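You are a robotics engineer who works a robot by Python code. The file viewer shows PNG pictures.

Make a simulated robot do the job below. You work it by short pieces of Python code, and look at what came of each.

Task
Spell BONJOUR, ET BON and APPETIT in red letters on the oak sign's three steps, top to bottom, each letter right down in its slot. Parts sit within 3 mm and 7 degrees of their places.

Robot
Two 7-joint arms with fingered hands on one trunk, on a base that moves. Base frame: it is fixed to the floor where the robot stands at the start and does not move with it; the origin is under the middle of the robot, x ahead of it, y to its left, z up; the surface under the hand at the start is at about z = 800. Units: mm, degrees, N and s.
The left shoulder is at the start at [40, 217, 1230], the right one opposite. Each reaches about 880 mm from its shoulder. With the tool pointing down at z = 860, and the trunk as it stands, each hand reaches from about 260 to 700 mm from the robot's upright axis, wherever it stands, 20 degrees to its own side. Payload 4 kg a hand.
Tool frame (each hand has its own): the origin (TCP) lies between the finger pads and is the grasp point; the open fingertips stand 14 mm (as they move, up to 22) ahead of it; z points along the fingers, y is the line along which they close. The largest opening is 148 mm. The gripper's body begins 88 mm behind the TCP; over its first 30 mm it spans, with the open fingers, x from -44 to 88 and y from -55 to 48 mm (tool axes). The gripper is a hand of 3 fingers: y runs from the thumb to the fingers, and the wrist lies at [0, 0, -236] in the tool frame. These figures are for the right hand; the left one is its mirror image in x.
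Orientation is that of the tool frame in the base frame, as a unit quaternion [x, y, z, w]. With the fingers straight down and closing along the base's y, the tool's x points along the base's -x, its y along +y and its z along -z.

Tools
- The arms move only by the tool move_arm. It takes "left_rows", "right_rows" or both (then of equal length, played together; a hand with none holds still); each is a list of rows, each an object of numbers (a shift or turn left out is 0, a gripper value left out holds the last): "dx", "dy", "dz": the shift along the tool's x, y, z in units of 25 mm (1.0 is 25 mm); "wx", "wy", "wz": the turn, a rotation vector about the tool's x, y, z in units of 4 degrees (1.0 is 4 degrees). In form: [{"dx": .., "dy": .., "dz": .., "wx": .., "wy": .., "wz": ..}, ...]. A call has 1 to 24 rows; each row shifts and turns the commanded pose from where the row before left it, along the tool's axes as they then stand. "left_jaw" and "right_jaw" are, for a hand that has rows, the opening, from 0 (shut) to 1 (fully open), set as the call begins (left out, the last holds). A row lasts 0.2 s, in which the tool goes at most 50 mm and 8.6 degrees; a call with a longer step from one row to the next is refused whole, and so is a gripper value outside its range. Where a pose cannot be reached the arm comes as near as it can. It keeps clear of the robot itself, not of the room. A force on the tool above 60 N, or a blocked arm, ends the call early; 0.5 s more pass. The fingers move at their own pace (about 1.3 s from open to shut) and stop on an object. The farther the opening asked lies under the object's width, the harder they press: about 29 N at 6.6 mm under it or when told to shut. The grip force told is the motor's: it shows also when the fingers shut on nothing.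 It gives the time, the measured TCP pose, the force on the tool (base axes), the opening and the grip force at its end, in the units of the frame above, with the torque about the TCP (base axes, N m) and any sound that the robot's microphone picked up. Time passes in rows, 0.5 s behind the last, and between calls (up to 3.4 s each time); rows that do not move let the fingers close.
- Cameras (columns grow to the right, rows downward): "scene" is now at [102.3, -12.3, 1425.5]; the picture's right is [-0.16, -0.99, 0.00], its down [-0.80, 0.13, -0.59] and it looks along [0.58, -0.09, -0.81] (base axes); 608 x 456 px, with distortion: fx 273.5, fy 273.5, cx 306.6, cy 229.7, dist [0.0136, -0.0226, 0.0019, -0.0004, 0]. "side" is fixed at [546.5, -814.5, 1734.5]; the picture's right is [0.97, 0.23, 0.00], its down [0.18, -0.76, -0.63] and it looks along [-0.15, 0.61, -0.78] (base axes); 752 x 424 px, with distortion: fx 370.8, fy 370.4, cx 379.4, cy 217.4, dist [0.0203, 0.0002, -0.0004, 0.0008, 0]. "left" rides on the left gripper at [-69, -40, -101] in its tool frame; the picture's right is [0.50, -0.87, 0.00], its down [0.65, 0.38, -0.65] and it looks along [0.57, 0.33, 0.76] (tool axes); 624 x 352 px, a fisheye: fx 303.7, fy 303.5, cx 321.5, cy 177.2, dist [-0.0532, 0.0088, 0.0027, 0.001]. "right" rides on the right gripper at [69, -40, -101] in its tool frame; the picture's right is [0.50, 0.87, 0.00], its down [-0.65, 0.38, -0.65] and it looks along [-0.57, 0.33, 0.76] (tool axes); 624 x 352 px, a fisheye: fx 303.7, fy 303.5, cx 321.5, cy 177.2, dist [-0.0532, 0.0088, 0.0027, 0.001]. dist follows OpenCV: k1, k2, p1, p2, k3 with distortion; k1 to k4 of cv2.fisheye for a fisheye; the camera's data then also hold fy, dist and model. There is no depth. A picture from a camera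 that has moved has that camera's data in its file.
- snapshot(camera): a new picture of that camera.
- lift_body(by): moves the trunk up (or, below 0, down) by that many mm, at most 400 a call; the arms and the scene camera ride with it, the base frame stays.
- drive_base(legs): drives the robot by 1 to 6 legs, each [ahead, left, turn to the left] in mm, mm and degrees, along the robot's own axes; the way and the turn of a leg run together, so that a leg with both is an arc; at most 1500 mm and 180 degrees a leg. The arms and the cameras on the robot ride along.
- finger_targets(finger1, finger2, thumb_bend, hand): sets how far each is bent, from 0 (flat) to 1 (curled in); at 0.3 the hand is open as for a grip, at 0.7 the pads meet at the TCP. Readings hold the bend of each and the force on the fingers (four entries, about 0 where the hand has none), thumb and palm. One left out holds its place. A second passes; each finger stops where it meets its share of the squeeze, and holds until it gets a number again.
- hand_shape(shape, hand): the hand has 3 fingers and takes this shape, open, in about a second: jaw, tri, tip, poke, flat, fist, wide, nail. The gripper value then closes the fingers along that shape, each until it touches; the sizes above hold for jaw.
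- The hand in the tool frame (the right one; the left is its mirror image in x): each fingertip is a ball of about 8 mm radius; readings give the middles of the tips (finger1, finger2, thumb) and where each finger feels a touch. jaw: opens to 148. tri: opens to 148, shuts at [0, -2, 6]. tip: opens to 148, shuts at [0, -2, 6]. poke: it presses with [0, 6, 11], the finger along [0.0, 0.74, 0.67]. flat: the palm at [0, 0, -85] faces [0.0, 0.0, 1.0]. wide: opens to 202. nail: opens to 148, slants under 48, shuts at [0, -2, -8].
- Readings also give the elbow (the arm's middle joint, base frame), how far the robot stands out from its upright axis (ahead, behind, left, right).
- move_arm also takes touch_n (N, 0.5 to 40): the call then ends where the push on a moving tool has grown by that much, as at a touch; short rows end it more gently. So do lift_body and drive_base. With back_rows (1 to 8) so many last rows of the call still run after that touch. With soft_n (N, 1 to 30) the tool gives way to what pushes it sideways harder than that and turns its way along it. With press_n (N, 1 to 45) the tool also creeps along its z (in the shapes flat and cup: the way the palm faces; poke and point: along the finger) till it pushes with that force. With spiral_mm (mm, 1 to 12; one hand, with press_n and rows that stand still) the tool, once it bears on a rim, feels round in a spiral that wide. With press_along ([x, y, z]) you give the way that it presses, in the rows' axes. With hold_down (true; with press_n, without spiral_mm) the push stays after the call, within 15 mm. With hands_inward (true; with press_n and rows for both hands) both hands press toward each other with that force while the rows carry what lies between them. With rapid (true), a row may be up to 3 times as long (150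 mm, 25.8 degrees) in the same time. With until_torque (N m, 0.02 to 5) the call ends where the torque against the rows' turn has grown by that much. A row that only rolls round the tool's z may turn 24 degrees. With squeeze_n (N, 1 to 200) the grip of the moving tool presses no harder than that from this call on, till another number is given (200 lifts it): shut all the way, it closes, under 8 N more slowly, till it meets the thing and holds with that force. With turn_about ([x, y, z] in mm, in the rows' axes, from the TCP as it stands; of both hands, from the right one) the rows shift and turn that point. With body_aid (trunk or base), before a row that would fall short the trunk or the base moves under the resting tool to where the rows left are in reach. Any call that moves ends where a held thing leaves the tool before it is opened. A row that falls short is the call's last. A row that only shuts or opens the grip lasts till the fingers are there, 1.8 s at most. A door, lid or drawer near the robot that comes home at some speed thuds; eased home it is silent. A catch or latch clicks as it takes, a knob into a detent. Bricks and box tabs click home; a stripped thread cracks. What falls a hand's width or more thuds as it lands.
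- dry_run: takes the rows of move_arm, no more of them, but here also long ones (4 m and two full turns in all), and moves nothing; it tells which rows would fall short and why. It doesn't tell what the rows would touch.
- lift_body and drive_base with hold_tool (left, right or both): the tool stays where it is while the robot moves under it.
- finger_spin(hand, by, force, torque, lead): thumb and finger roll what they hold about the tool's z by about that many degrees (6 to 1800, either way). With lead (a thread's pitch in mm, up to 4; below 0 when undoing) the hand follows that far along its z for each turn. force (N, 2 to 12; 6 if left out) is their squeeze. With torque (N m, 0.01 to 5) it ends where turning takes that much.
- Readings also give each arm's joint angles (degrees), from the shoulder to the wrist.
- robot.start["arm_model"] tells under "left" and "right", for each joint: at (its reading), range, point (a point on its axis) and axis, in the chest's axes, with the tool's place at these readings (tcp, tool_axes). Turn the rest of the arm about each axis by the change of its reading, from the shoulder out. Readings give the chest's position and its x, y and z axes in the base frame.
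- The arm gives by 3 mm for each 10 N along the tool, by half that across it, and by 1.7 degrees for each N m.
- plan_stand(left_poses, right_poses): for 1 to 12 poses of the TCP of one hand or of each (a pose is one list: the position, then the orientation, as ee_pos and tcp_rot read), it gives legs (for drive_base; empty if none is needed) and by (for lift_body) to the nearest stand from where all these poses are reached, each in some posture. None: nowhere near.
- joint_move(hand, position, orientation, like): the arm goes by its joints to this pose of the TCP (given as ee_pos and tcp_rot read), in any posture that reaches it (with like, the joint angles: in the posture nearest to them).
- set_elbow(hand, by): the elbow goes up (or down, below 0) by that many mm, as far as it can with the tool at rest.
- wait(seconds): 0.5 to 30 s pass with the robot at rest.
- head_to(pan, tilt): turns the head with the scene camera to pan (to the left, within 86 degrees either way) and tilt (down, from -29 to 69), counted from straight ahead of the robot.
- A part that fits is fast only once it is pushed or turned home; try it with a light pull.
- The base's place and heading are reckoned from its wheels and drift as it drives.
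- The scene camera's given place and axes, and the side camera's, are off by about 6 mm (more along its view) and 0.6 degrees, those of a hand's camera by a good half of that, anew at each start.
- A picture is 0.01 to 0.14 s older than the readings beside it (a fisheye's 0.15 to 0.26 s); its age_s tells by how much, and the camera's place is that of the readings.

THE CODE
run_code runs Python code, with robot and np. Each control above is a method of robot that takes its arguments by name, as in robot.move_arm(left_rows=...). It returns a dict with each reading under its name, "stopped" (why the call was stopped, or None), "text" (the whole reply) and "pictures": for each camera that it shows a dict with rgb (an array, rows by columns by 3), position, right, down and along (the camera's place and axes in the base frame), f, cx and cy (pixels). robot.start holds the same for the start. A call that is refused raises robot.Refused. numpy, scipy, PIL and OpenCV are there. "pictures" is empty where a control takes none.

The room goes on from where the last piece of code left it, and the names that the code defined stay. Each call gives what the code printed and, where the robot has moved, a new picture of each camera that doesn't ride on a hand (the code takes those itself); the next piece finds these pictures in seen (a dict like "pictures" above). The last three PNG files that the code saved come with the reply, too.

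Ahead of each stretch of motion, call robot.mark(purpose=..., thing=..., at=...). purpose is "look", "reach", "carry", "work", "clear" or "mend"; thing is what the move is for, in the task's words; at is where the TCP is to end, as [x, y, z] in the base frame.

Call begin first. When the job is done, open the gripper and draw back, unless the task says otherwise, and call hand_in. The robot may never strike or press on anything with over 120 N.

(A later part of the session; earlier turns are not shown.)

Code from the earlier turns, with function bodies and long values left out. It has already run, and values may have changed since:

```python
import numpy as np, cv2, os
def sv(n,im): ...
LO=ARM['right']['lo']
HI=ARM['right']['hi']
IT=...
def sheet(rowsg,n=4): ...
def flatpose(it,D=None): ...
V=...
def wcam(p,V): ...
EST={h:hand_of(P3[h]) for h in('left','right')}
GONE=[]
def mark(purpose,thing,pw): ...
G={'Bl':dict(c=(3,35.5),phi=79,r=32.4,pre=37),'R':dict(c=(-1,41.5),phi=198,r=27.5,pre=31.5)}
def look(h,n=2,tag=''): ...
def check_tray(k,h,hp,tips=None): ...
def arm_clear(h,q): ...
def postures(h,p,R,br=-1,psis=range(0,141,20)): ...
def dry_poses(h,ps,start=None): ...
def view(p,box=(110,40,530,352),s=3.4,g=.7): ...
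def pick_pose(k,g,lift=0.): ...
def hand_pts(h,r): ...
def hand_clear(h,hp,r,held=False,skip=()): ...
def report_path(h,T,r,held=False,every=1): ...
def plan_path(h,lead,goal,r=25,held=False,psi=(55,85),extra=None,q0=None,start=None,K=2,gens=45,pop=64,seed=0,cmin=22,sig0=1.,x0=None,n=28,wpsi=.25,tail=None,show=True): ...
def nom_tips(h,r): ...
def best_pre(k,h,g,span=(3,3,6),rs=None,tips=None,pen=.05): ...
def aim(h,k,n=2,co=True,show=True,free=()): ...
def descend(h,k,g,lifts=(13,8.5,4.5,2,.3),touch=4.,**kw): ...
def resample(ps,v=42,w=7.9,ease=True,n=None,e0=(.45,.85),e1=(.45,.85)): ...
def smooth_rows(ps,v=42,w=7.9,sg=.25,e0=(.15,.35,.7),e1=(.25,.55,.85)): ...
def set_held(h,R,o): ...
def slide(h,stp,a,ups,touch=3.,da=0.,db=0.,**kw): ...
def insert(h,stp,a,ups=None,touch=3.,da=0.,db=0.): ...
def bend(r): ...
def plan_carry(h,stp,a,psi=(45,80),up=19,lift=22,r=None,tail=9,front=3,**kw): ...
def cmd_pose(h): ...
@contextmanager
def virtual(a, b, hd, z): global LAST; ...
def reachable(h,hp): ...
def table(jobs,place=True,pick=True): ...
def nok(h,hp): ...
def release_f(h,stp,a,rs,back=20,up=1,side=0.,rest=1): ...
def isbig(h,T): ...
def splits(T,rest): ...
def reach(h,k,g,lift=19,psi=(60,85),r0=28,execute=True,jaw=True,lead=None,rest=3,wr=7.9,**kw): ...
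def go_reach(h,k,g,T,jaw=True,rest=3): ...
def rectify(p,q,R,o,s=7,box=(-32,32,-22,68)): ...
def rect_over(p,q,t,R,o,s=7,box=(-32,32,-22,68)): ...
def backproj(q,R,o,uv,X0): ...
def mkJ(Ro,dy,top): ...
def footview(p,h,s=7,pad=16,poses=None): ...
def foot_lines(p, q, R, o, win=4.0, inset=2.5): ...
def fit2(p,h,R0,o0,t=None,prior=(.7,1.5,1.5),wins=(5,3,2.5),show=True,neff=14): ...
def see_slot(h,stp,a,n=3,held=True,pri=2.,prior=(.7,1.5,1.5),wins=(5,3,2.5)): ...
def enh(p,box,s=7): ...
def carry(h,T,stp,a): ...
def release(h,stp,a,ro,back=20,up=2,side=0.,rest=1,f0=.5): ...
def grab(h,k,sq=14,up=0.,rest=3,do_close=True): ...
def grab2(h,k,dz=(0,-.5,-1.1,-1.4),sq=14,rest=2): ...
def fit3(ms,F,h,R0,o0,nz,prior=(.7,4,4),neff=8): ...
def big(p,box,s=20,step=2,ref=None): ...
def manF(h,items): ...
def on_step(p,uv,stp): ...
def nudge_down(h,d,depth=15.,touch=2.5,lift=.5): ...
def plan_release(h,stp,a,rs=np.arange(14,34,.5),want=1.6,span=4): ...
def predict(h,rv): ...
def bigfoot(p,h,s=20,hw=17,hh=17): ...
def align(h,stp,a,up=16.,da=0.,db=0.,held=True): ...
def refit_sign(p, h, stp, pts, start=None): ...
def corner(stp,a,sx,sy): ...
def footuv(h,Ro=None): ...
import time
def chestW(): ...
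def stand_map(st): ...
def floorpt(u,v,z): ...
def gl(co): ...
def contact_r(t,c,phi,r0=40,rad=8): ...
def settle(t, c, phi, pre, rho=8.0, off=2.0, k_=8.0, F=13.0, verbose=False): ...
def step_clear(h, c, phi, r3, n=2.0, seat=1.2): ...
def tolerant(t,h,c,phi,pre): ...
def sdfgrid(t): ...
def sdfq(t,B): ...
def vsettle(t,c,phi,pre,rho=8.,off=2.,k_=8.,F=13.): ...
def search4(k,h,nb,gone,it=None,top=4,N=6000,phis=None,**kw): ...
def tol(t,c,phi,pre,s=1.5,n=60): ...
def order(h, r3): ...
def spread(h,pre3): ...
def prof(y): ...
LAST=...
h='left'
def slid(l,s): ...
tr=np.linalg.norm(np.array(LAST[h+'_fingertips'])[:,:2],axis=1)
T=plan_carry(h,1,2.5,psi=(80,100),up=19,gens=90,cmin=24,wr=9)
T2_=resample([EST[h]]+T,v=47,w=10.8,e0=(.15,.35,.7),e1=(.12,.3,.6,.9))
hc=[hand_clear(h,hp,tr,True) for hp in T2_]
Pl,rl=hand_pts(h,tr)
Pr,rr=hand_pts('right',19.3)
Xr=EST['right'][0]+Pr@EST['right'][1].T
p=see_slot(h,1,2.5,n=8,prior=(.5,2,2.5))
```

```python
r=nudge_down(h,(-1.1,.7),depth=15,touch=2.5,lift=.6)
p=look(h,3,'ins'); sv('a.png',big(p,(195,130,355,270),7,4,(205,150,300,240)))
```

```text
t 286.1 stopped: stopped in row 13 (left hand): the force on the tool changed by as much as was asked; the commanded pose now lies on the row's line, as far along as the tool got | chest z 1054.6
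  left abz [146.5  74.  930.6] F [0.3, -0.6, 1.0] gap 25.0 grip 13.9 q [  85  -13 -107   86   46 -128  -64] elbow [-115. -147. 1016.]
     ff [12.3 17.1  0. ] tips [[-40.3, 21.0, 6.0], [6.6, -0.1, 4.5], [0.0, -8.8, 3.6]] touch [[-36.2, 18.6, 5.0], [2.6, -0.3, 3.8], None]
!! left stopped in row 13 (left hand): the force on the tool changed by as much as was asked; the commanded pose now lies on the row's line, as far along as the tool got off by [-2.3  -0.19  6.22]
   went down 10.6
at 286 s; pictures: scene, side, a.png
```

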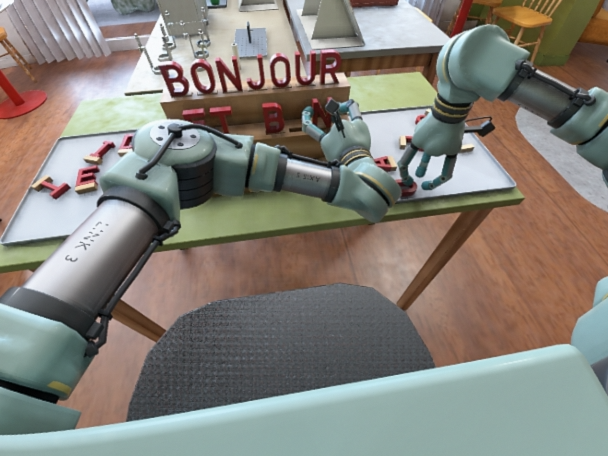

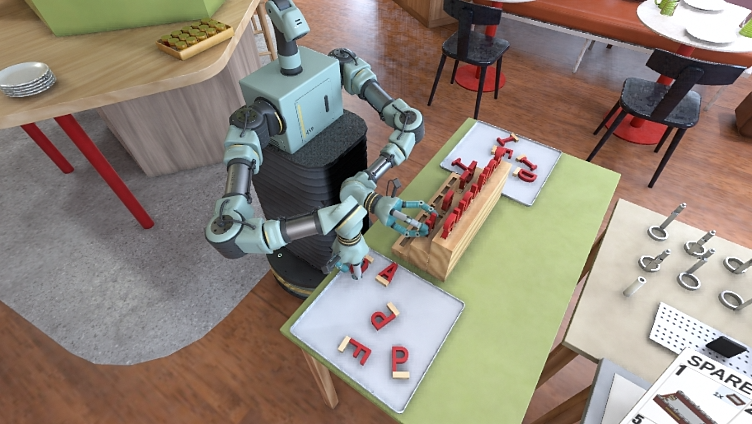

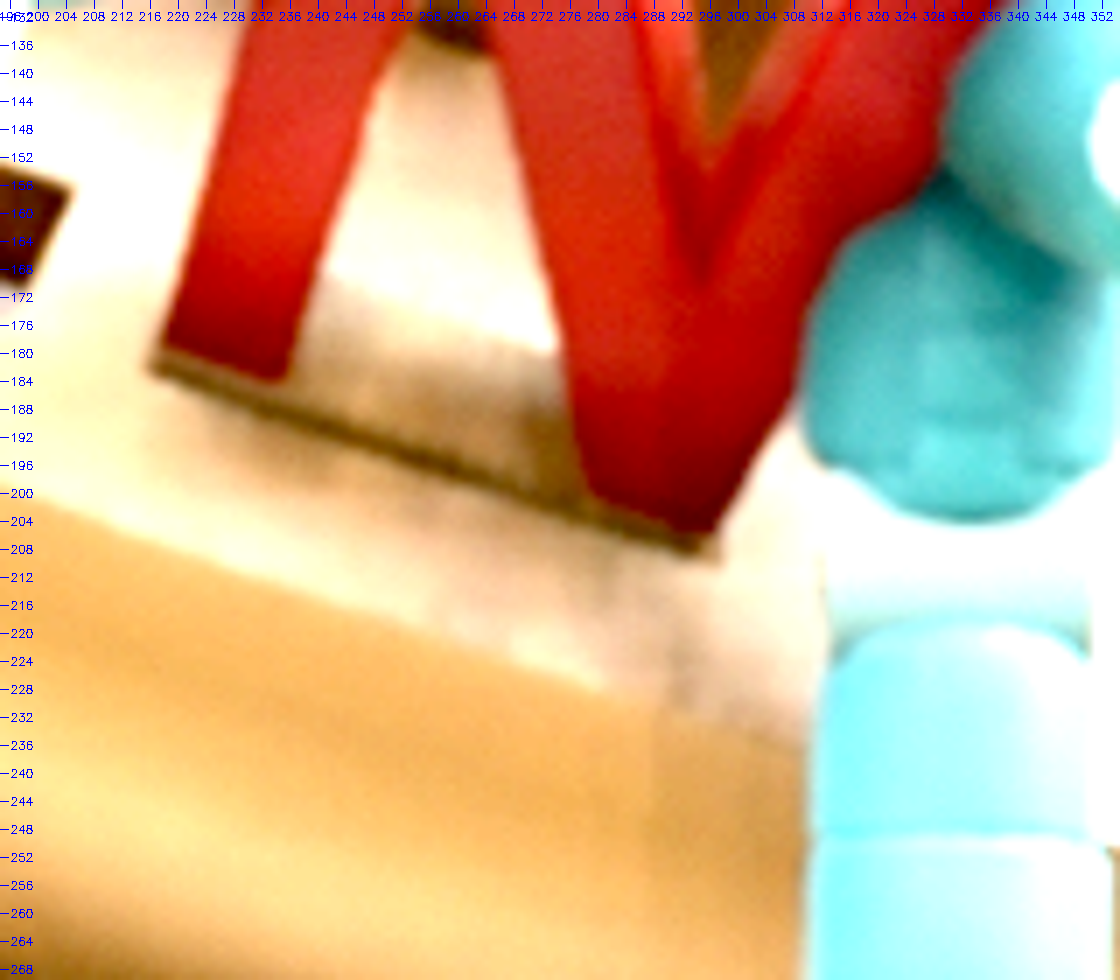

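```python
EST[h]=cmd_pose(h); s0=EST[h]; print(dry_poses(h,[(s0[0]+[2.5,-b_,2],s0[1]) for b_ in(5,15,22)],s0))
r=release_f(h,1,2.5,[54,7.5,11],back=22,up=2.5,side=2.5,rest=0)
t0=time.time()
gT2=search4('T2','left',(None,None),GONE,top=4,maxas=12,sym=2.5,nd=.3,ths=5); print(time.time()-t0); sv('a.png',sheet([gT2]))
```

```text
every row is in reach
t 287.4 stopped: None | chest z 1054.6
  left abz [146.4  74.  930.4] F [-0.19, -0.4, 0.35] gap 45.6 grip 0.0 q [  85  -13 -107   86   46 -128  -64] elbow [-112. -147. 1016.]
     ff [0.1 0.  0. ] tips [[-47.3, 26.1, 6.0], [7.2, 1.2, 5.3], [0.0, -11.9, 6.4]] touch None
t 288.7 stopped: None | chest z 1054.6
  left abz [149.6  52.1 933.4] F [-0.4, -0.2, 0.0] gap 46.2 grip 0.0 q [  83  -13 -104   90   48 -135  -63] elbow [-115. -148. 1005.]
     ff [0. 0. 0.] tips [[-47.3, 26.1, 6.0], [6.0, 3.6, 6.6], [0.0, -11.9, 6.4]] touch None
T2 [ 0. 51.] 90.0 [17.1 15.8 15.8] dl [7. 7. 7.] clr 3.3 stp 23.9 nb 30.0 s0 0.9 sw 3.3 hgt 9 cost 2.6 end [ 0.  49.9] 90.0 [14.5 11.7 11.7] [18.6 11.8 11.8] step 26.9
T2 [ 0. 51.] 330.0 [15.8 17.1 15.8] dl [7. 7. 7.] clr 3.3 stp 23.9 nb 30.0 s0 0.9 sw 3.3 hgt 9 cost 2.6 end [ 0.  49.9] 330.0 [11.7 14.5 11.7] [11.8 18.6 11.8] step 26.9
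T2 [-4.5 49.5] 335.0 [18.8 18.7 11.2] dl [7. 5. 7.] clr 3.8 stp 22.5 nb 30.0 s0 1.1 sw 3.3 hgt 10 cost 5.7 end [-4.6 50.5] 334.2 [16.3 16.2  8.7] [11.9  7.3 12.4] step 27.4
T2 [-4.5 49.5] 95.0 [18.7 11.2 18.8] dl [5. 7. 7.] clr 3.8 stp 22.5 nb 30.0 s0 1.1 sw 3.3 hgt 10 cost 5.7 end [-4.6 50.5] 94.2 [16.2  8.7 16.3] [ 7.3 12.4 11.9] step 27.4
7.411074638366699
at 289 s; pictures: scene, side, a.png
```

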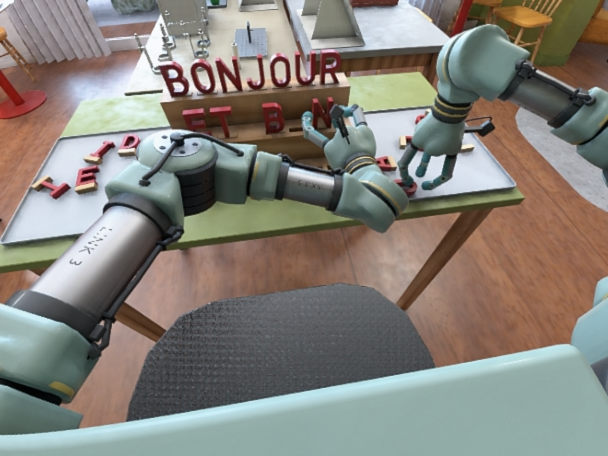

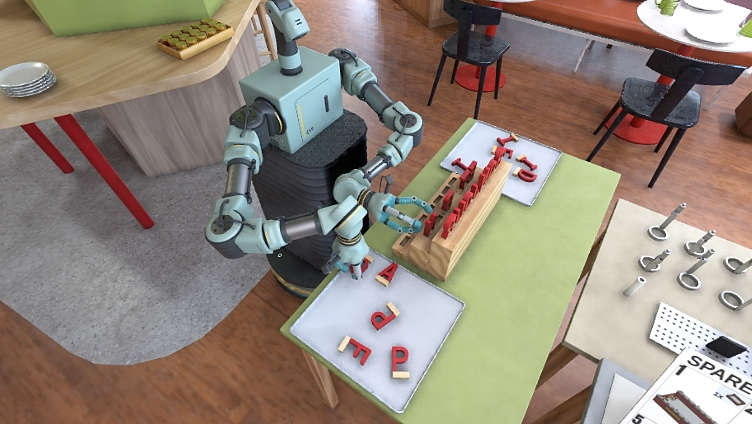

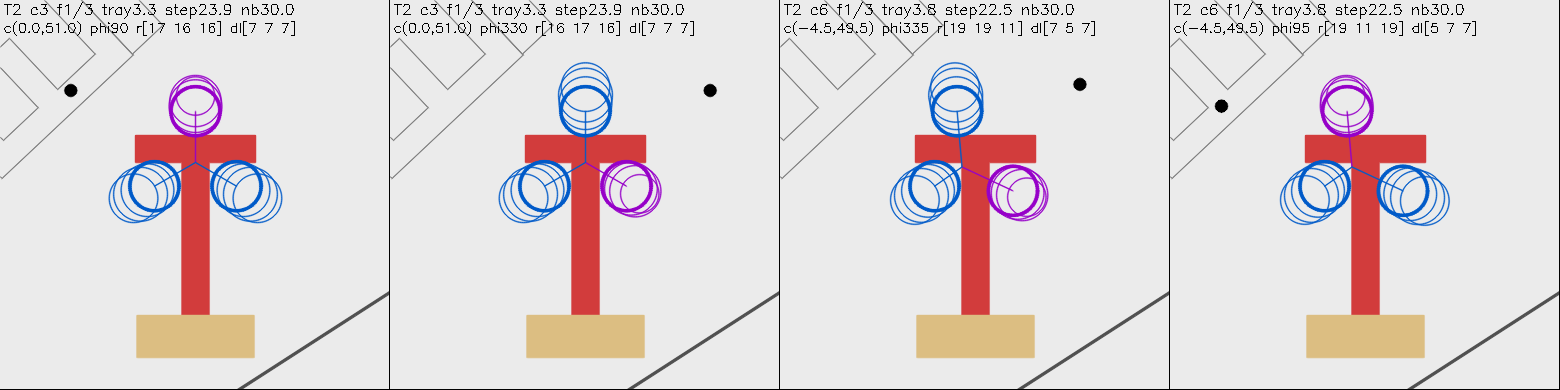

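```python
t0=time.time(); gone=GONE+['Or']; RES={}
for key in[('P2',(None,'E')),('P2',('P','E')),('Pf',(None,'P')),('Pf',('A','P'))]:
    print(key); 
    try: RES[key]=search4(key[0],'right',key[1],gone+(['P2'] if key[0]=='Pf' else []),top=4,maxas=30,sym=2.,nd=.3,ths=5,N=4000)
    except Exception as e: print('none',e); RES[key]=[]
print(time.time()-t0); sv('a.png',sheet([v for v in RES.values() if v]))
```

```text
('P2', (None, 'E'))
P2 [ 0. 42.] 185.0 [28.  27.1 26.9] dl [3. 3. 3.] clr 2.4 stp -4.6 nb 1.2 s0 2.0 sw 1.9 hgt 29 cost 16.4 end [-0.3 42.1] 180.0 [25.4 24.7 24.5] [11.1 12.4 12.4] step -2.0
P2 [ 0. 42.] 65.0 [26.9 28.  27.1] dl [3. 3. 3.] clr 2.4 stp -4.6 nb 1.2 s0 2.0 sw 1.9 hgt 29 cost 16.4 end [-0.3 42.1] 60.0 [24.5 25.4 24.7] [12.4 11.1 12.4] step -2.0
P2 [ 4.5 42. ] 180.0 [32.4 24.7 24.7] dl [5. 3. 5.] clr 2.8 stp -4.6 nb 0.7 s0 0.3 sw 1.3 hgt 26 cost 17.0 end [ 4.9 42. ] 180.0 [29.9 22.  22. ] [14.2 12.  12. ] step 0.2
P2 [ 4.5 42. ] 60.0 [24.7 32.4 24.7] dl [5. 5. 3.] clr 2.8 stp -4.6 nb 0.7 s0 0.3 sw 1.3 hgt 26 cost 17.0 end [ 4.9 42. ] 60.0 [22.  29.9 22. ] [12.  14.2 12. ] step 0.2
('P2', ('P', 'E'))
P2 [10.5 54. ] 165.0 [38.7 32.8 11.3] dl [5. 3. 5.] clr 2.5 stp -4.6 nb 0.8 s0 50.4 sw 51.5 hgt 13 cost 121.7 end [-7.  76.1] 208.7 [20.7 14.8  5. ] [0. 0. 0.] step 50.9
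P2 [10.5 54. ] 45.0 [11.3 38.7 32.8] dl [5. 5. 3.] clr 2.5 stp -4.6 nb 0.8 s0 50.4 sw 51.5 hgt 13 cost 121.7 end [-7.  76.1] 88.7 [ 5.  20.7 14.8] [0. 0. 0.] step 49.3
P2 [ 6. 57.] 170.0 [33.9 37.1 11.1] dl [5. 4. 5.] clr 2.6 stp -4.3 nb 0.4 s0 50.7 sw 51.6 hgt 12 cost 122.6 end [-13.3  75.3] 218.0 [15.7 18.9  5. ] [0. 0. 0.] step 48.8
('Pf', (None, 'P'))
Pf [ 0. 42.] 185.0 [28.  27.1 26.9] dl [3. 3. 3.] clr 2.4 stp -4.6 nb 1.2 s0 2.0 sw 1.9 hgt 29 cost 16.4 end [-0.3 42.1] 180.0 [25.4 24.7 24.5] [11.1 12.4 12.4] step -2.0
Pf [ 0. 42.] 65.0 [26.9 28.  27.1] dl [3. 3. 3.] clr 2.4 stp -4.6 nb 1.2 s0 2.0 sw 1.9 hgt 29 cost 16.4 end [-0.3 42.1] 60.0 [24.5 25.4 24.7] [12.4 11.1 12.4] step -2.0
Pf [ 4.5 42. ] 180.0 [32.4 24.7 24.7] dl [5. 3. 5.] clr 2.8 stp -4.6 nb 0.7 s0 0.3 sw 1.3 hgt 26 cost 17.0 end [ 4.9 42. ] 180.0 [29.9 22.  22. ] [14.2 12.  12. ] step 0.2
Pf [ 4.5 42. ] 60.0 [24.7 32.4 24.7] dl [5. 5. 3.] clr 2.8 stp -4.6 nb 0.7 s0 0.3 sw 1.3 hgt 26 cost 17.0 end [ 4.9 42. ] 60.0 [22.  29.9 22. ] [12.  14.2 12. ] step 0.2
('Pf', ('A', 'P'))
Pf [-9.  55.5] 185.0 [19.  43.4 13.9] dl [5. 3. 5.] clr 2.7 stp -4.4 nb 0.2 s0 1.1 sw 2.7 hgt 14 cost 24.5 end [-10.2  55.4] 185.3 [16.4 41.1 11.3] [ 6.8 13.9 12.1] step -0.1
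Pf [-1.5 52.5] 180.0 [26.4 36.8 17.4] dl [5. 3. 5.] clr 2.8 stp -4.6 nb 0.0 s0 7.6 sw 8.5 hgt 20 cost 34.9 end [-3.7 52.6] 196.6 [22.8 33.9 13.9] [12.2 15.5  9.5] step 9.3
Pf [ 4.5 49.5] 175.0 [32.5 31.1 18.3] dl [5. 3. 5.] clr 2.7 stp -4.6 nb 0.1 s0 8.6 sw 13.0 hgt 22 cost 39.6 end [ 3.1 51.4] 194.0 [29.5 28.3 15.3] [11.9 12.5  7. ] step 10.4
Pf [ 9.  49.5] 170.0 [37.5 28.9 15.7] dl [5. 4. 5.] clr 2.8 stp -4.2 nb 0.2 s0 19.0 sw 18.3 hgt 18 cost 55.6 end [ 5.6 55.3] 201.9 [33.5 25.2 12. ] [12.  12.4  1.8] step 20.7
22.73173761367798
at 289 s; pictures: a.png
```

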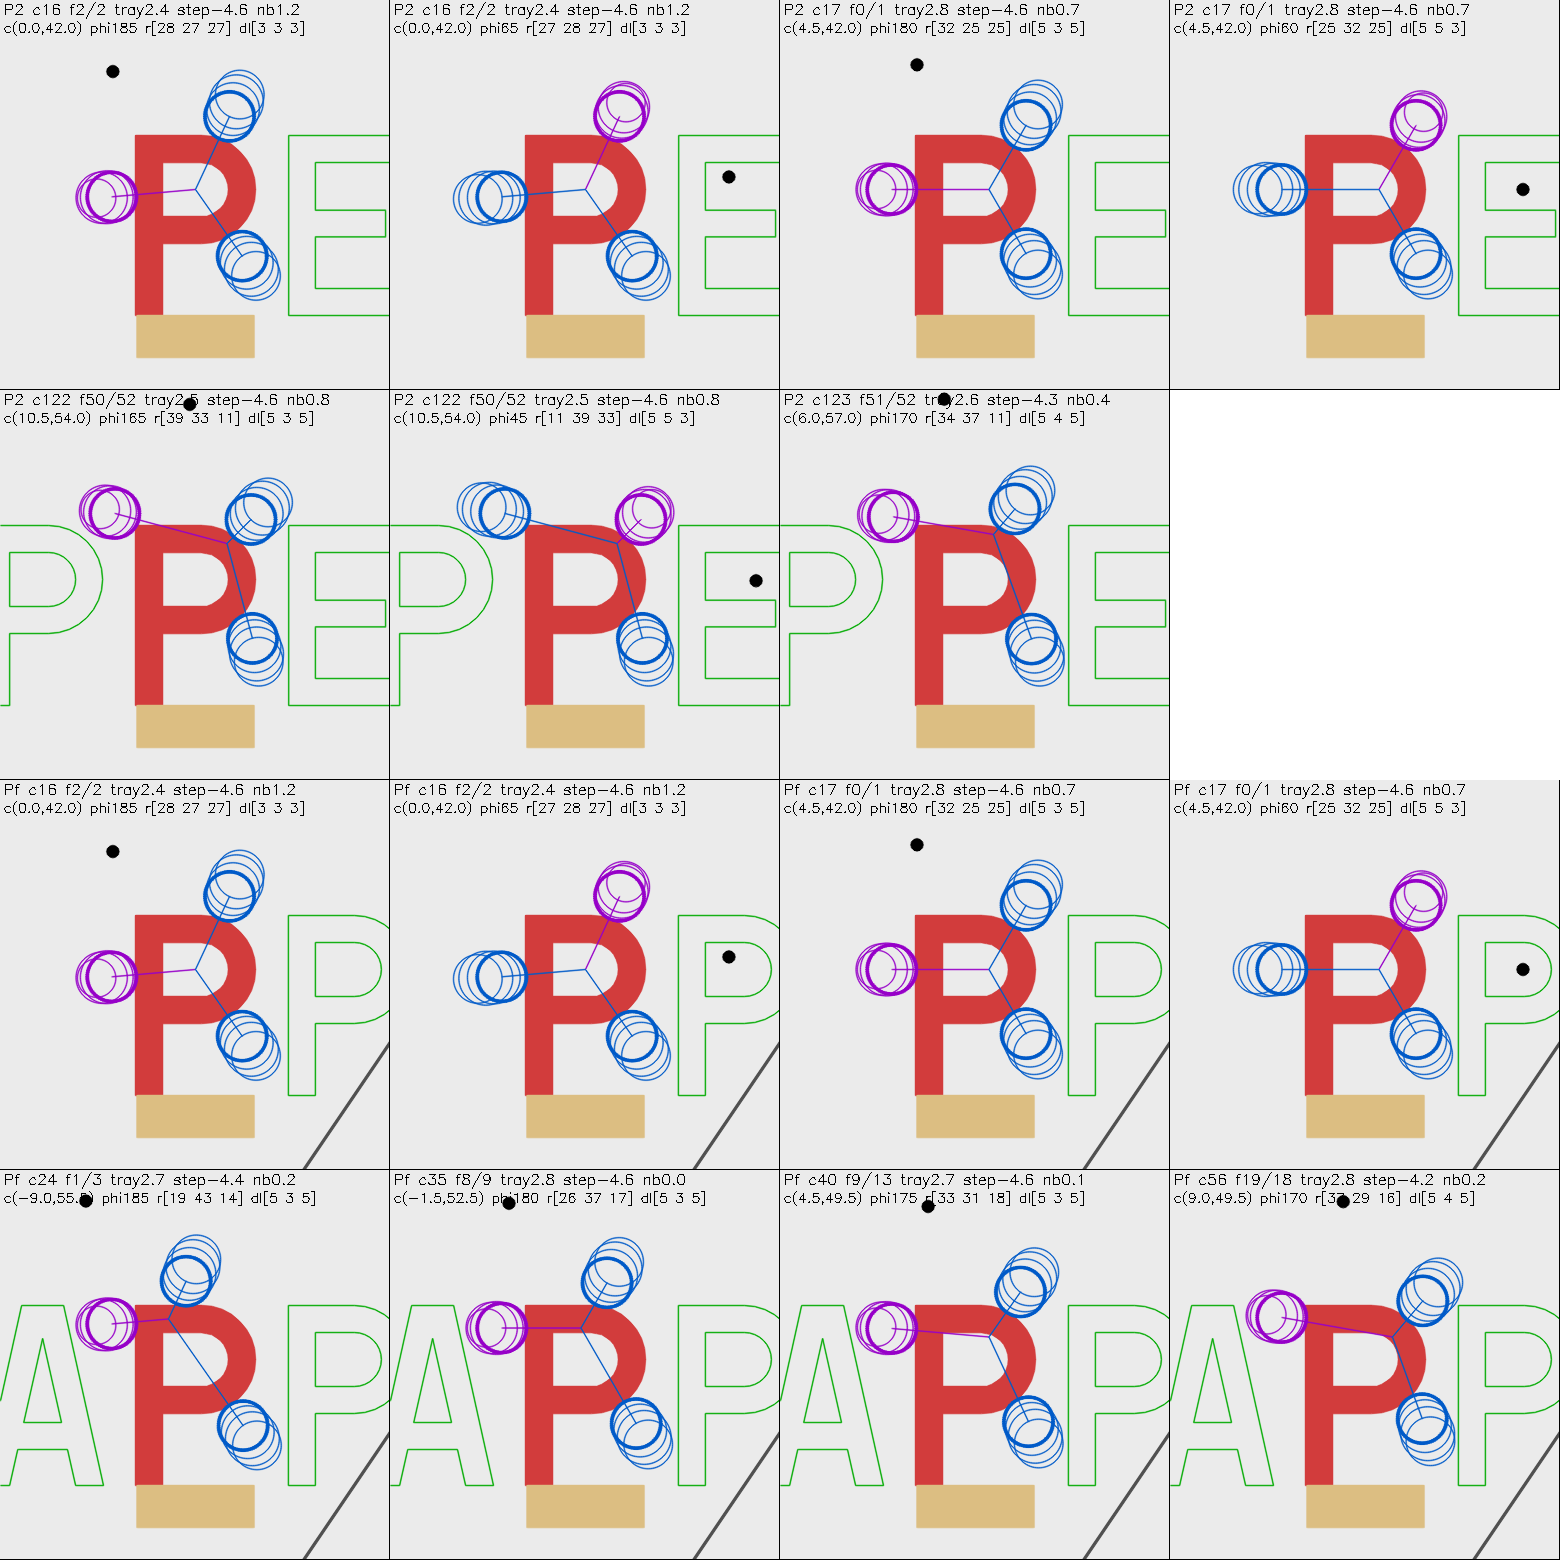

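```python
t0=time.time()
for key in[('P2',(None,None)),('P2',('P',None)),('P2',('A',None)),('A',(None,None)),('A',(None,'P'))]:
    print(key)
    try: RES[key]=search4(key[0],'right',key[1],gone,top=4,maxas=36,sym=2.,nd=.3,ths=5,N=4000)
    except Exception as e: print('none',e); RES[key]=[]
print(time.time()-t0); sv('a.png',sheet([v for v in list(RES.values())[4:7] if v])); sv('b.png',sheet([v for v in list(RES.values())[7:] if v]))
```

```text
('P2', (None, None))
P2 [ 1.5 49.5] 195.0 [30.4 31.1 18.8] dl [5. 5. 5.] clr 4.0 stp 4.7 nb 30.0 s0 0.9 sw 1.4 hgt 23 cost 1.1 end [ 1.5 50.4] 195.5 [28.  28.9 16.6] [12.4 12.9  6.7] step 9.9
P2 [ 1.5 49.5] 75.0 [18.8 30.4 31.1] dl [5. 5. 5.] clr 4.0 stp 4.7 nb 30.0 s0 0.9 sw 1.4 hgt 23 cost 1.1 end [ 1.5 50.4] 75.5 [16.6 28.  28.9] [ 6.7 12.4 12.9] step 9.9
P2 [ 4.5 46.5] 70.0 [21.  32.9 27.3] dl [5. 5. 5.] clr 4.0 stp 1.9 nb 30.0 s0 1.0 sw 2.1 hgt 24 cost 1.9 end [ 4.9 47. ] 68.6 [18.8 30.4 25. ] [ 7.9 13.3 11.7] step 5.9
P2 [ 4.5 46.5] 190.0 [32.9 27.3 21. ] dl [5. 5. 5.] clr 4.0 stp 1.9 nb 30.0 s0 1.0 sw 2.1 hgt 24 cost 1.9 end [ 4.9 47. ] 188.6 [30.4 25.  18.8] [13.3 11.7  7.9] step 5.9
('P2', ('P', None))
P2 [12.  40.5] 245.0 [26.9 16.2 33.7] dl [2. 5. 6.] clr 0.6 stp -4.0 nb 21.5 s0 9.6 sw 15.0 hgt 18 cost 42.5 end [14.7 38.2] 235.9 [23.7 13.  30.5] [12.3  0.  12.3] step 1.8
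P2 [10.5 31.5] 240.0 [17.8 15.3 42.3] dl [2. 5. 5.] clr 1.2 stp -3.6 nb 20.1 s0 11.3 sw 16.7 hgt 15 cost 44.7 end [10.6 28.4] 225.0 [14.1 11.9 38.6] [11.8  0.  11.8] step 2.8
P2 [10.5 45. ] 250.0 [30.8 17.1 30.2] dl [2. 5. 6.] clr 0.5 stp -4.4 nb 20.2 s0 10.4 sw 15.9 hgt 20 cost 44.8 end [14.  42.4] 240.4 [27.6 14.1 27. ] [12.  0. 12.] step 1.3
P2 [ 9. 51.] 255.0 [36.1 16.  24.2] dl [2. 5. 6.] clr 0.6 stp -4.7 nb 20.0 s0 10.6 sw 15.5 hgt 18 cost 45.6 end [14.  48.9] 247.3 [32.9 12.8 21. ] [12.3  0.  12.3] step 0.9
('P2', ('A', None))
P2 [-10.5  57. ] 190.0 [17.7 45.5 11.8] dl [5. 5. 5.] clr 4.0 stp -1.3 nb 0.2 s0 0.9 sw 5.2 hgt 11 cost 22.0 end [-11.5  57.3] 190.2 [14.8 43.4  8.9] [ 9.2 15.1 11.9] step 3.1
P2 [18.  37.5] 165.0 [47.5 13.2 13.5] dl [5. 5. 5.] clr 4.0 stp -2.3 nb 0.0 s0 5.9 sw 9.7 hgt 11 cost 33.3 end [19.7 37.8] 174.9 [44.6  9.4  9.8] [15.6  4.3 12.2] step 5.6
P2 [-1.5 52.5] 180.0 [26.4 36.8 17.4] dl [5. 3. 5.] clr 2.8 stp -4.6 nb 0.0 s0 7.6 sw 8.5 hgt 20 cost 34.9 end [-3.7 52.6] 196.6 [22.8 33.9 13.9] [12.2 15.5  9.5] step 9.3
P2 [ 6.  49.5] 175.0 [34.  30.1 17.6] dl [5. 4. 5.] clr 3.4 stp -3.7 nb 0.2 s0 10.0 sw 13.7 hgt 21 cost 39.5 end [ 4.3 52. ] 195.8 [31.  27.3 14.7] [12.  12.   5.5] step 12.6
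('A', (None, None))
A [-13.5  36. ] 235.0 [18.1 35.  11.3] dl [7. 5. 3.] clr 1.2 stp 1.8 nb 30.0 s0 40.4 sw 41.7 hgt 4 cost 93.0 end [-12.2  67.2] 242.9 [ 5. 17.  5.] [0. 0. 0.] step 40.5
A [13.5 36. ] 65.0 [11.5 34.9 18.2] dl [5. 5. 7.] clr 2.5 stp -3.3 nb 30.0 s0 40.4 sw 41.3 hgt 3 cost 94.5 end [12.4 67.2] 57.0 [ 5.  16.9  5. ] [0. 0. 0.] step 38.0
A [-13.5  36. ] 115.0 [11.3 18.1 35. ] dl [4. 7. 5.] clr 2.1 stp -3.2 nb 30.0 s0 40.4 sw 41.7 hgt 4 cost 96.4 end [-12.2  67.2] 122.9 [ 5.  5. 17.] [0. 0. 0.] step 38.0
A [13.5 40.5] 70.0 [11.3 34.9 13.1] dl [2. 5. 7.] clr 0.8 stp 6.5 nb 30.0 s0 39.3 sw 45.0 hgt 4 cost 96.7 end [13.5 65.3] 50.5 [ 5.  16.9  5. ] [0. 0. 0.] step 35.0
('A', (None, 'P'))
none not enough values to unpack (expected 2, got 0)
32.4103217124939
at 289 s; pictures: a.png, b.png
```

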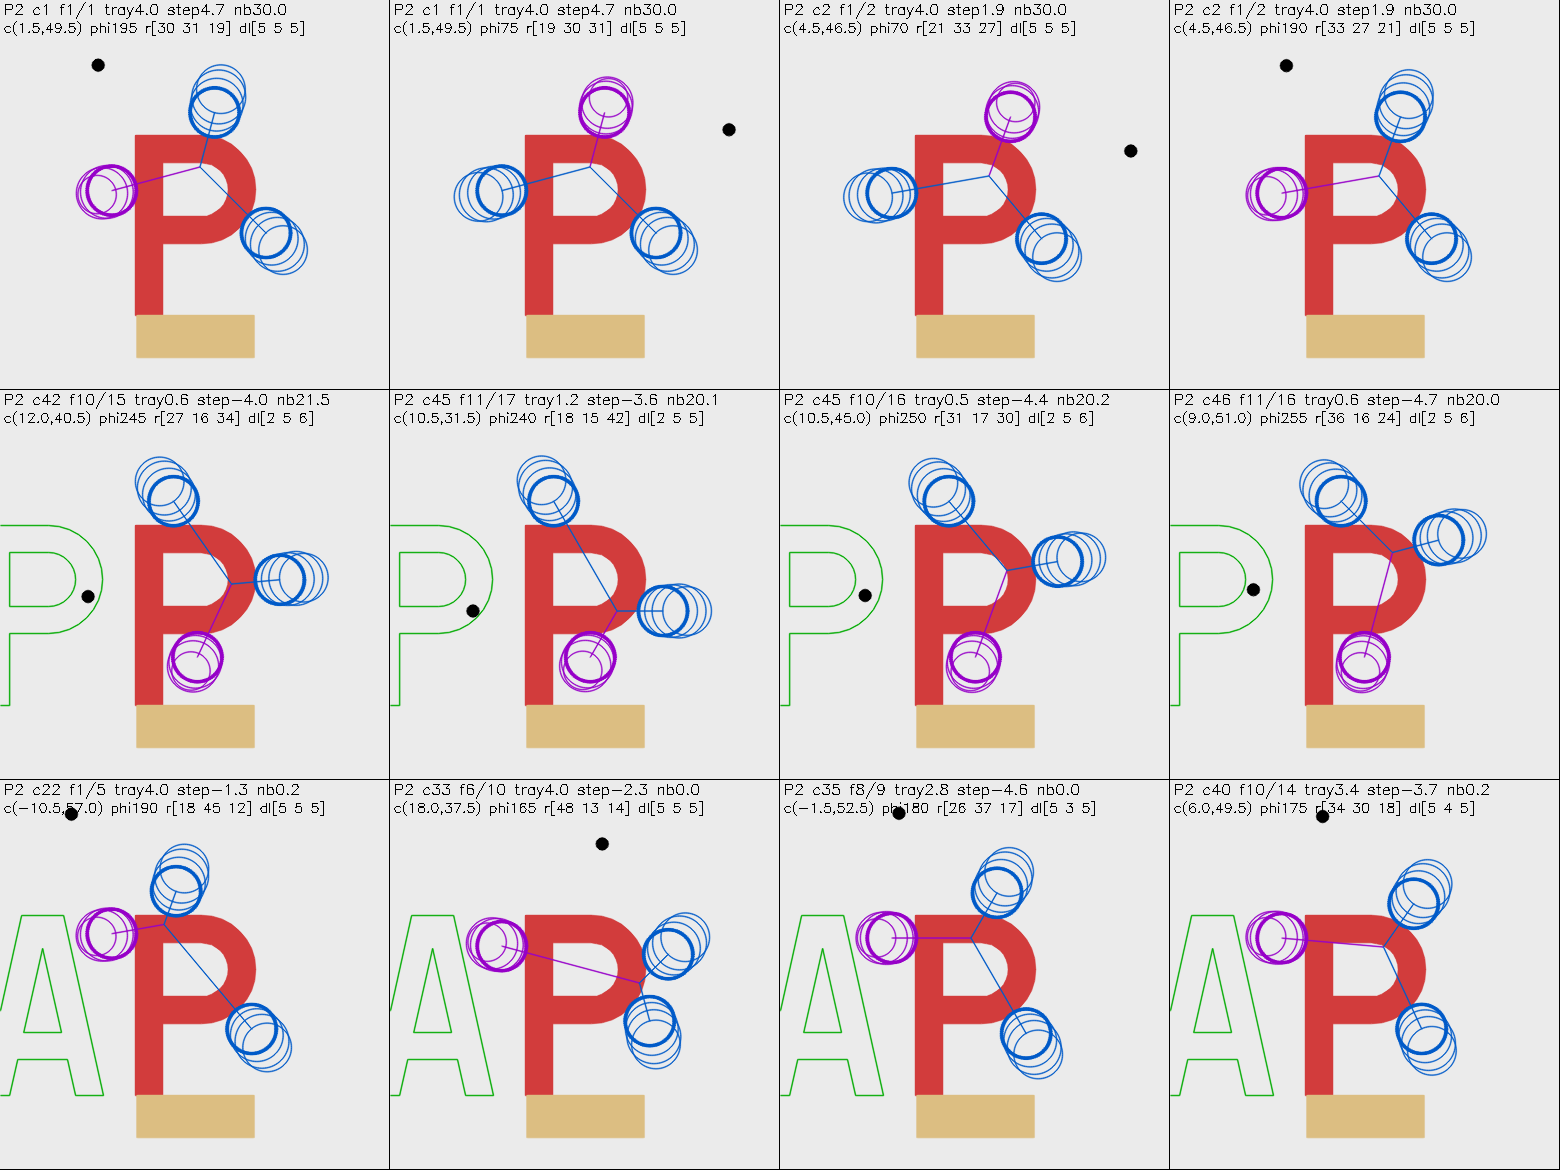

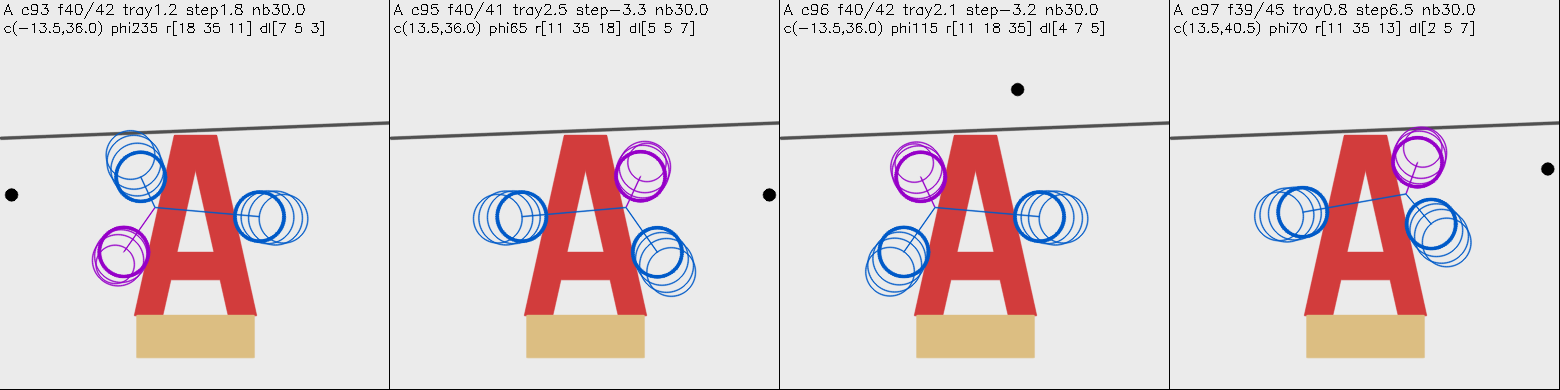

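```python
h='left'; k='T2'; g=G[k]=dict(c=(0,51.5),phi=90,r=13,pre=24); EST[h]=s0=cmd_pose(h)
print(check_tray(k,h,pick_pose(k,g),nom_tips(h,24)))
postures(h,*pick_pose(k,g),psis=(45,60,75,90))
def plan_reach(h,k,g,lead=(0,-14,4),lift=20,psi=(55,85),r0=28,wr=9.,v=46,**kw):
    EST[h]=s0=cmd_pose(h); kw.setdefault('gens',90); kw.setdefault('cmin',24)
    pl=plan_path(h,[(s0[0]+lead,s0[1])] if lead is not None else [],pick_pose(k,g,lift+14),r=r0,psi=psi,K=3,tail=[pick_pose(k,g,lift)],wr=wr,**kw)
    for f in(1,1.05,1.1,1.2,1.3,1.45):
        T=smooth_rows(pl['ps'],v=min(v*f,49),w=wr*f,e0=(.4,.8),e1=(.2,.45,.8))
        if len(T)<=24: break
    Q=report_path(h,T,r0,every=3); hc=[hand_clear(h,hp,r0 if i<5 else g['pre']) for i,hp in enumerate(T)]
    print('min clearance',min(hc[1:-2]),'rows',len(T),'min margin',np.minimum(Q-LO,HI-Q).min(0).round(),'max step',np.abs(np.diff(Q,axis=0)).max().round(),'arm',np.array([arm_clear(h,q) for q in Q]).min(0)); return T
T=plan_reach(h,k,g,lead=(-6,-16,4),r0=30,wr=10)
```

```text
(array([3.4, 3.4, 7.2]), [[-20.8, 39.5, -5.4], [20.8, 39.5, -5.4], [0.0, 75.5, -5.4]])
  psi 45 [  72.   38.  -35.   47.  101. -139.  105.] margin 25.0 clear (133, 49)
  psi 60 [  76.   42.  -52.   47.  109. -129.  103.] margin 35.0 clear (144, 49)
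  psi 75 [  83.   44.  -71.   47.  117. -119.   99.] margin 45.0 clear (153, 49)
  psi 90 [  90.   45.  -90.   47.  125. -109.   95.] margin 39.0 clear (162, 49)
cost 39.9 {'rows': 27.2, 'len': 9.0, 'joints': 3.5, 'bend': 0.1} psi 55 extra -1 q [  79   41  -48   47  112 -138  108] x [-65 -61  27   5  25  -2 -41 -33 -18   9  -7   0  -1  13   5  -2  -2   0]
0 [138  38 936] z [-0.04  1.   -0.02] [  80  -10 -101   96   49 -141  -60] psi 91 arm (46, 75) hand (12.5, 'sign') err 0
3 [  3  33 938] z [-0.04  0.99 -0.11] [  72   11  -89  120   43 -143  -42] psi 78 arm (61, 70) hand (25.0, '@Br') err 0
6 [-142   31  930] z [-0.09  0.96 -0.25] [  64   32  -73  134   45 -133  -25] psi 71 arm (78, 76) hand (24.0, 'sign') err 0
9 [-277   43  911] z [-0.28  0.82 -0.49] [  57   43  -51  129   65 -135    1] psi 63 arm (125, 80) hand (50.5, 'T1') err 0
12 [-364   57  895] z [-0.42  0.55 -0.72] [  60   43  -43  111   90 -150   38] psi 57 arm (130, 102) hand (54.5, 'T1') err 0
15 [-413   65  882] z [-0.38  0.26 -0.89] [  70   43  -49   89  106 -151   72] psi 60 arm (140, 105) hand (43.2, 'E1') err 0
18 [-447   68  865] z [-0.2   0.07 -0.98] [  76   43  -50   67  111 -144   95] psi 58 arm (145, 97) hand (32.7, 'E1') err 1
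21 [-472   70  846] z [-0.01  0.   -1.  ] [  78   41  -48   48  111 -137  107] psi 55 arm (145, 81) hand (20.2, 'T2') err 1
22 [-473   70  837] z [ 0. -0. -1.] [  77   41  -48   47  110 -136  107] psi 55 arm (144, 71) hand (13.3, 'T2') err 1
min clearance (17.5, 'sign') rows 23 min margin [90. 13. 46.  9. 52. 12. 65.] max step 13.0 arm [45 67]
at 289 s; pictures: scene, side
```

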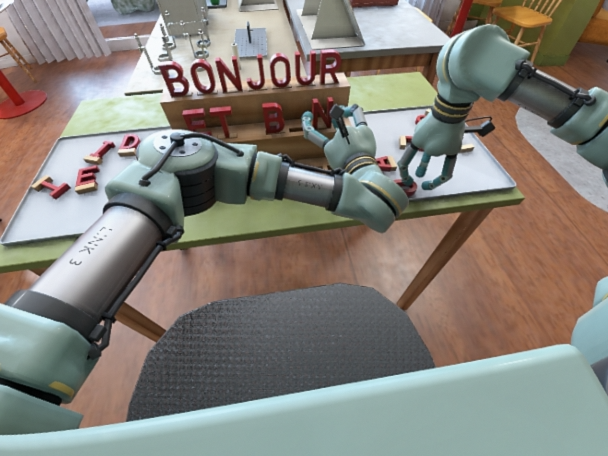

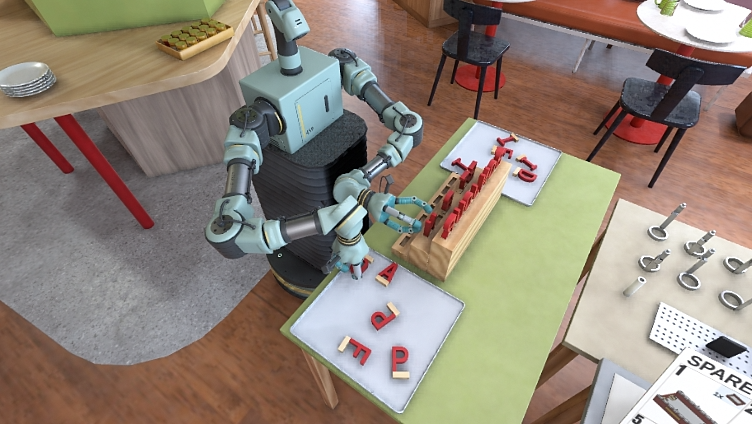

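```python
go_reach(h,k,g,T,jaw=True,rest=0)
h='right'; k='Or'; g=G[k]; EST[h]=cmd_pose(h)
p=aim(h,k,n=3); sv('a.png',view(p,s=2.2)); sv('b.png',rect_over(p,wcam(p,V),'O',*flatpose(IT[k]),7,box=(-45,45,-25,85)))
tp=np.array(LAST[h+'_fingertips']); print('hand vs pick pose',(EST[h][0]-pick_pose(k,g)[0]).round(1)); print(check_tray(k,h,pick_pose(k,g),tp))
for x in best_pre(k,h,g,span=(1.5,1.5,4),tips=tp): print(x)
```

```text
t 294.6 stopped: None | chest z 1053.8
  left abz [-472.5   71.3  837.6] F [0.3, 0.6, 0.8] gap 31.5 grip 0.0 q [  81   42  -58   47  114 -130  104] elbow [-448. -207. 1024.]
     ff [0.  0.  0.1] tips [[-20.2, 12.3, 5.8], [20.3, 11.6, 6.0], [-0.1, -23.4, 5.3]] touch None
 aim [(None, 113, 0.11), ('P2', 154, 0.19), ('Or', 95, 0.2)] 
   pic [ 1.2 -1.2 -0.7  0.  -0.2 -0.1] sd [0.3 0.3 0.1] off plan [1.8 0.  0.1] [ 0.1 -0.  -0. ] letter moved {'Or': array([ 0.2, -0.2, -0.4])}
hand vs pick pose [ 2.6  0.4 21.1]
(array([0.8, 1.6, 3. ]), [[15.3, 64.7, -5.7], [-0.4, 36.7, -4.9], [-18.2, 65.4, -5.3]])
(np.float64(1.9346666666666668), (np.float64(-1.3), np.float64(57.8)), np.float64(154.0), 0, array([2.3, 1.9, 4.2]))
(np.float64(1.869), (np.float64(-0.30000000000000004), np.float64(57.3)), np.float64(152.0), 0, array([1.9, 1.8, 3.5]))
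(np.float64(1.8559999999999999), (np.float64(-0.30000000000000004), np.float64(57.8)), np.float64(152.0), 0, array([2.1, 1.8, 3.9]))
(np.float64(1.8416666666666666), (np.float64(-1.3), np.float64(57.3)), np.float64(154.0), 0, array([1.8, 1.9, 3.8]))
at 295 s; pictures: scene, side, a.png, b.png
```

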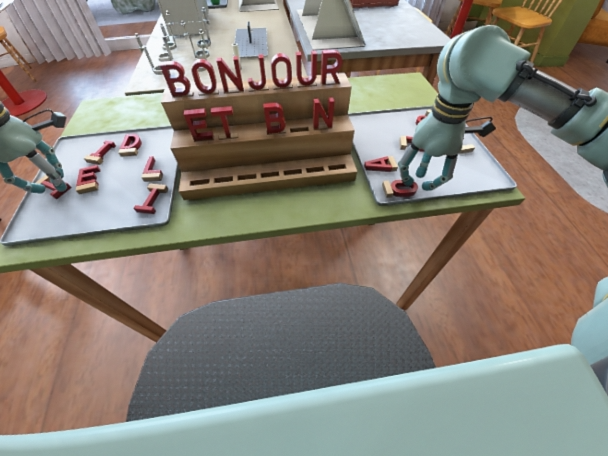

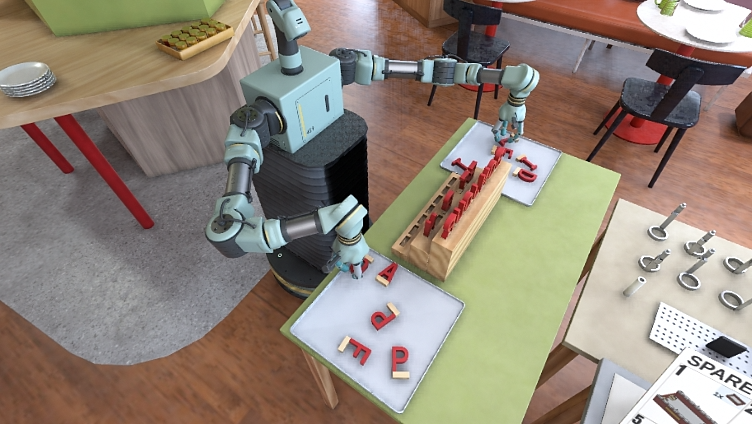

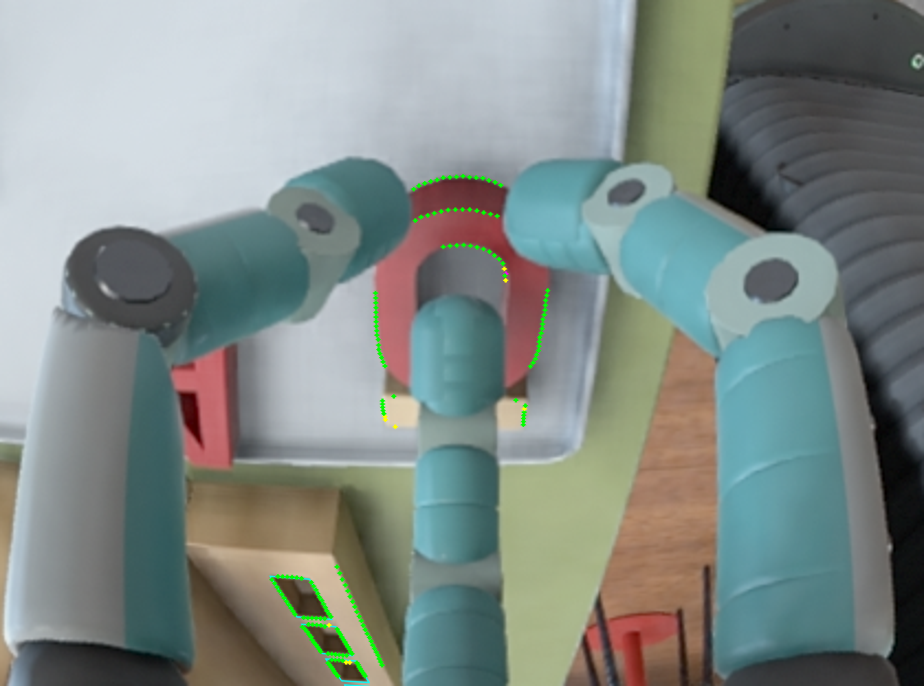

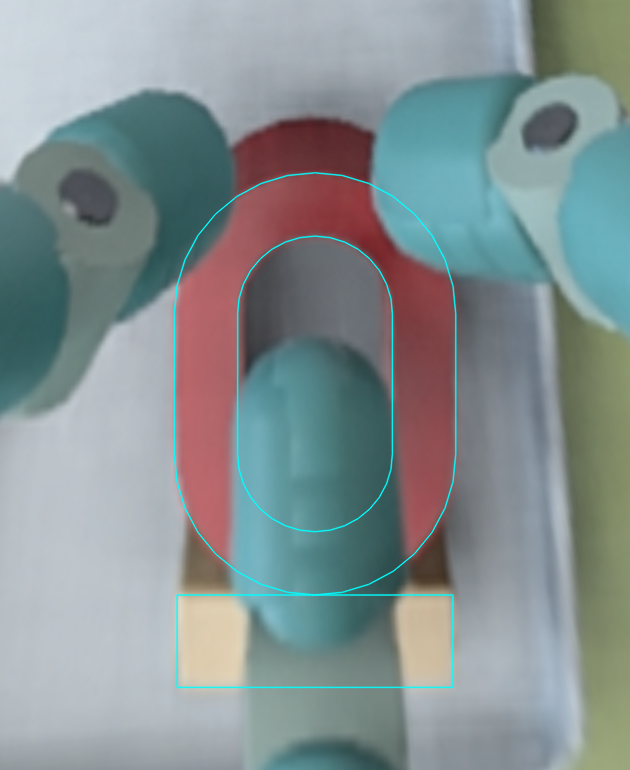

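```python
g=G[k]=dict(c=(-.5,57.6),phi=152,r=12,pre=19.3)
mark('reach','letter O',pick_pose(k,g)[0])
r=descend(h,k,g,lifts=(17,13,9,5.5,3,1.4))
print(r['stopped'])
```

```text
t 296.7 stopped: None | chest z 1053.8
  right abz [319.3 -48.1 819.2] F [0.3, -0.3, 1.8] gap 22.1 grip 0.1 q [  79   55  -74  102  127 -121  -60] elbow [ 494. -265. 1021.]
     ff [0.  1.5 1. ] tips [[15.0, 10.3, 6.3], [-17.1, 9.5, 5.5], [-0.1, -19.6, 5.9]] touch [None, [-16.0, 7.8, 14.8], [-0.2, -21.0, 14.8]]
None
at 297 s; pictures: scene, side
```

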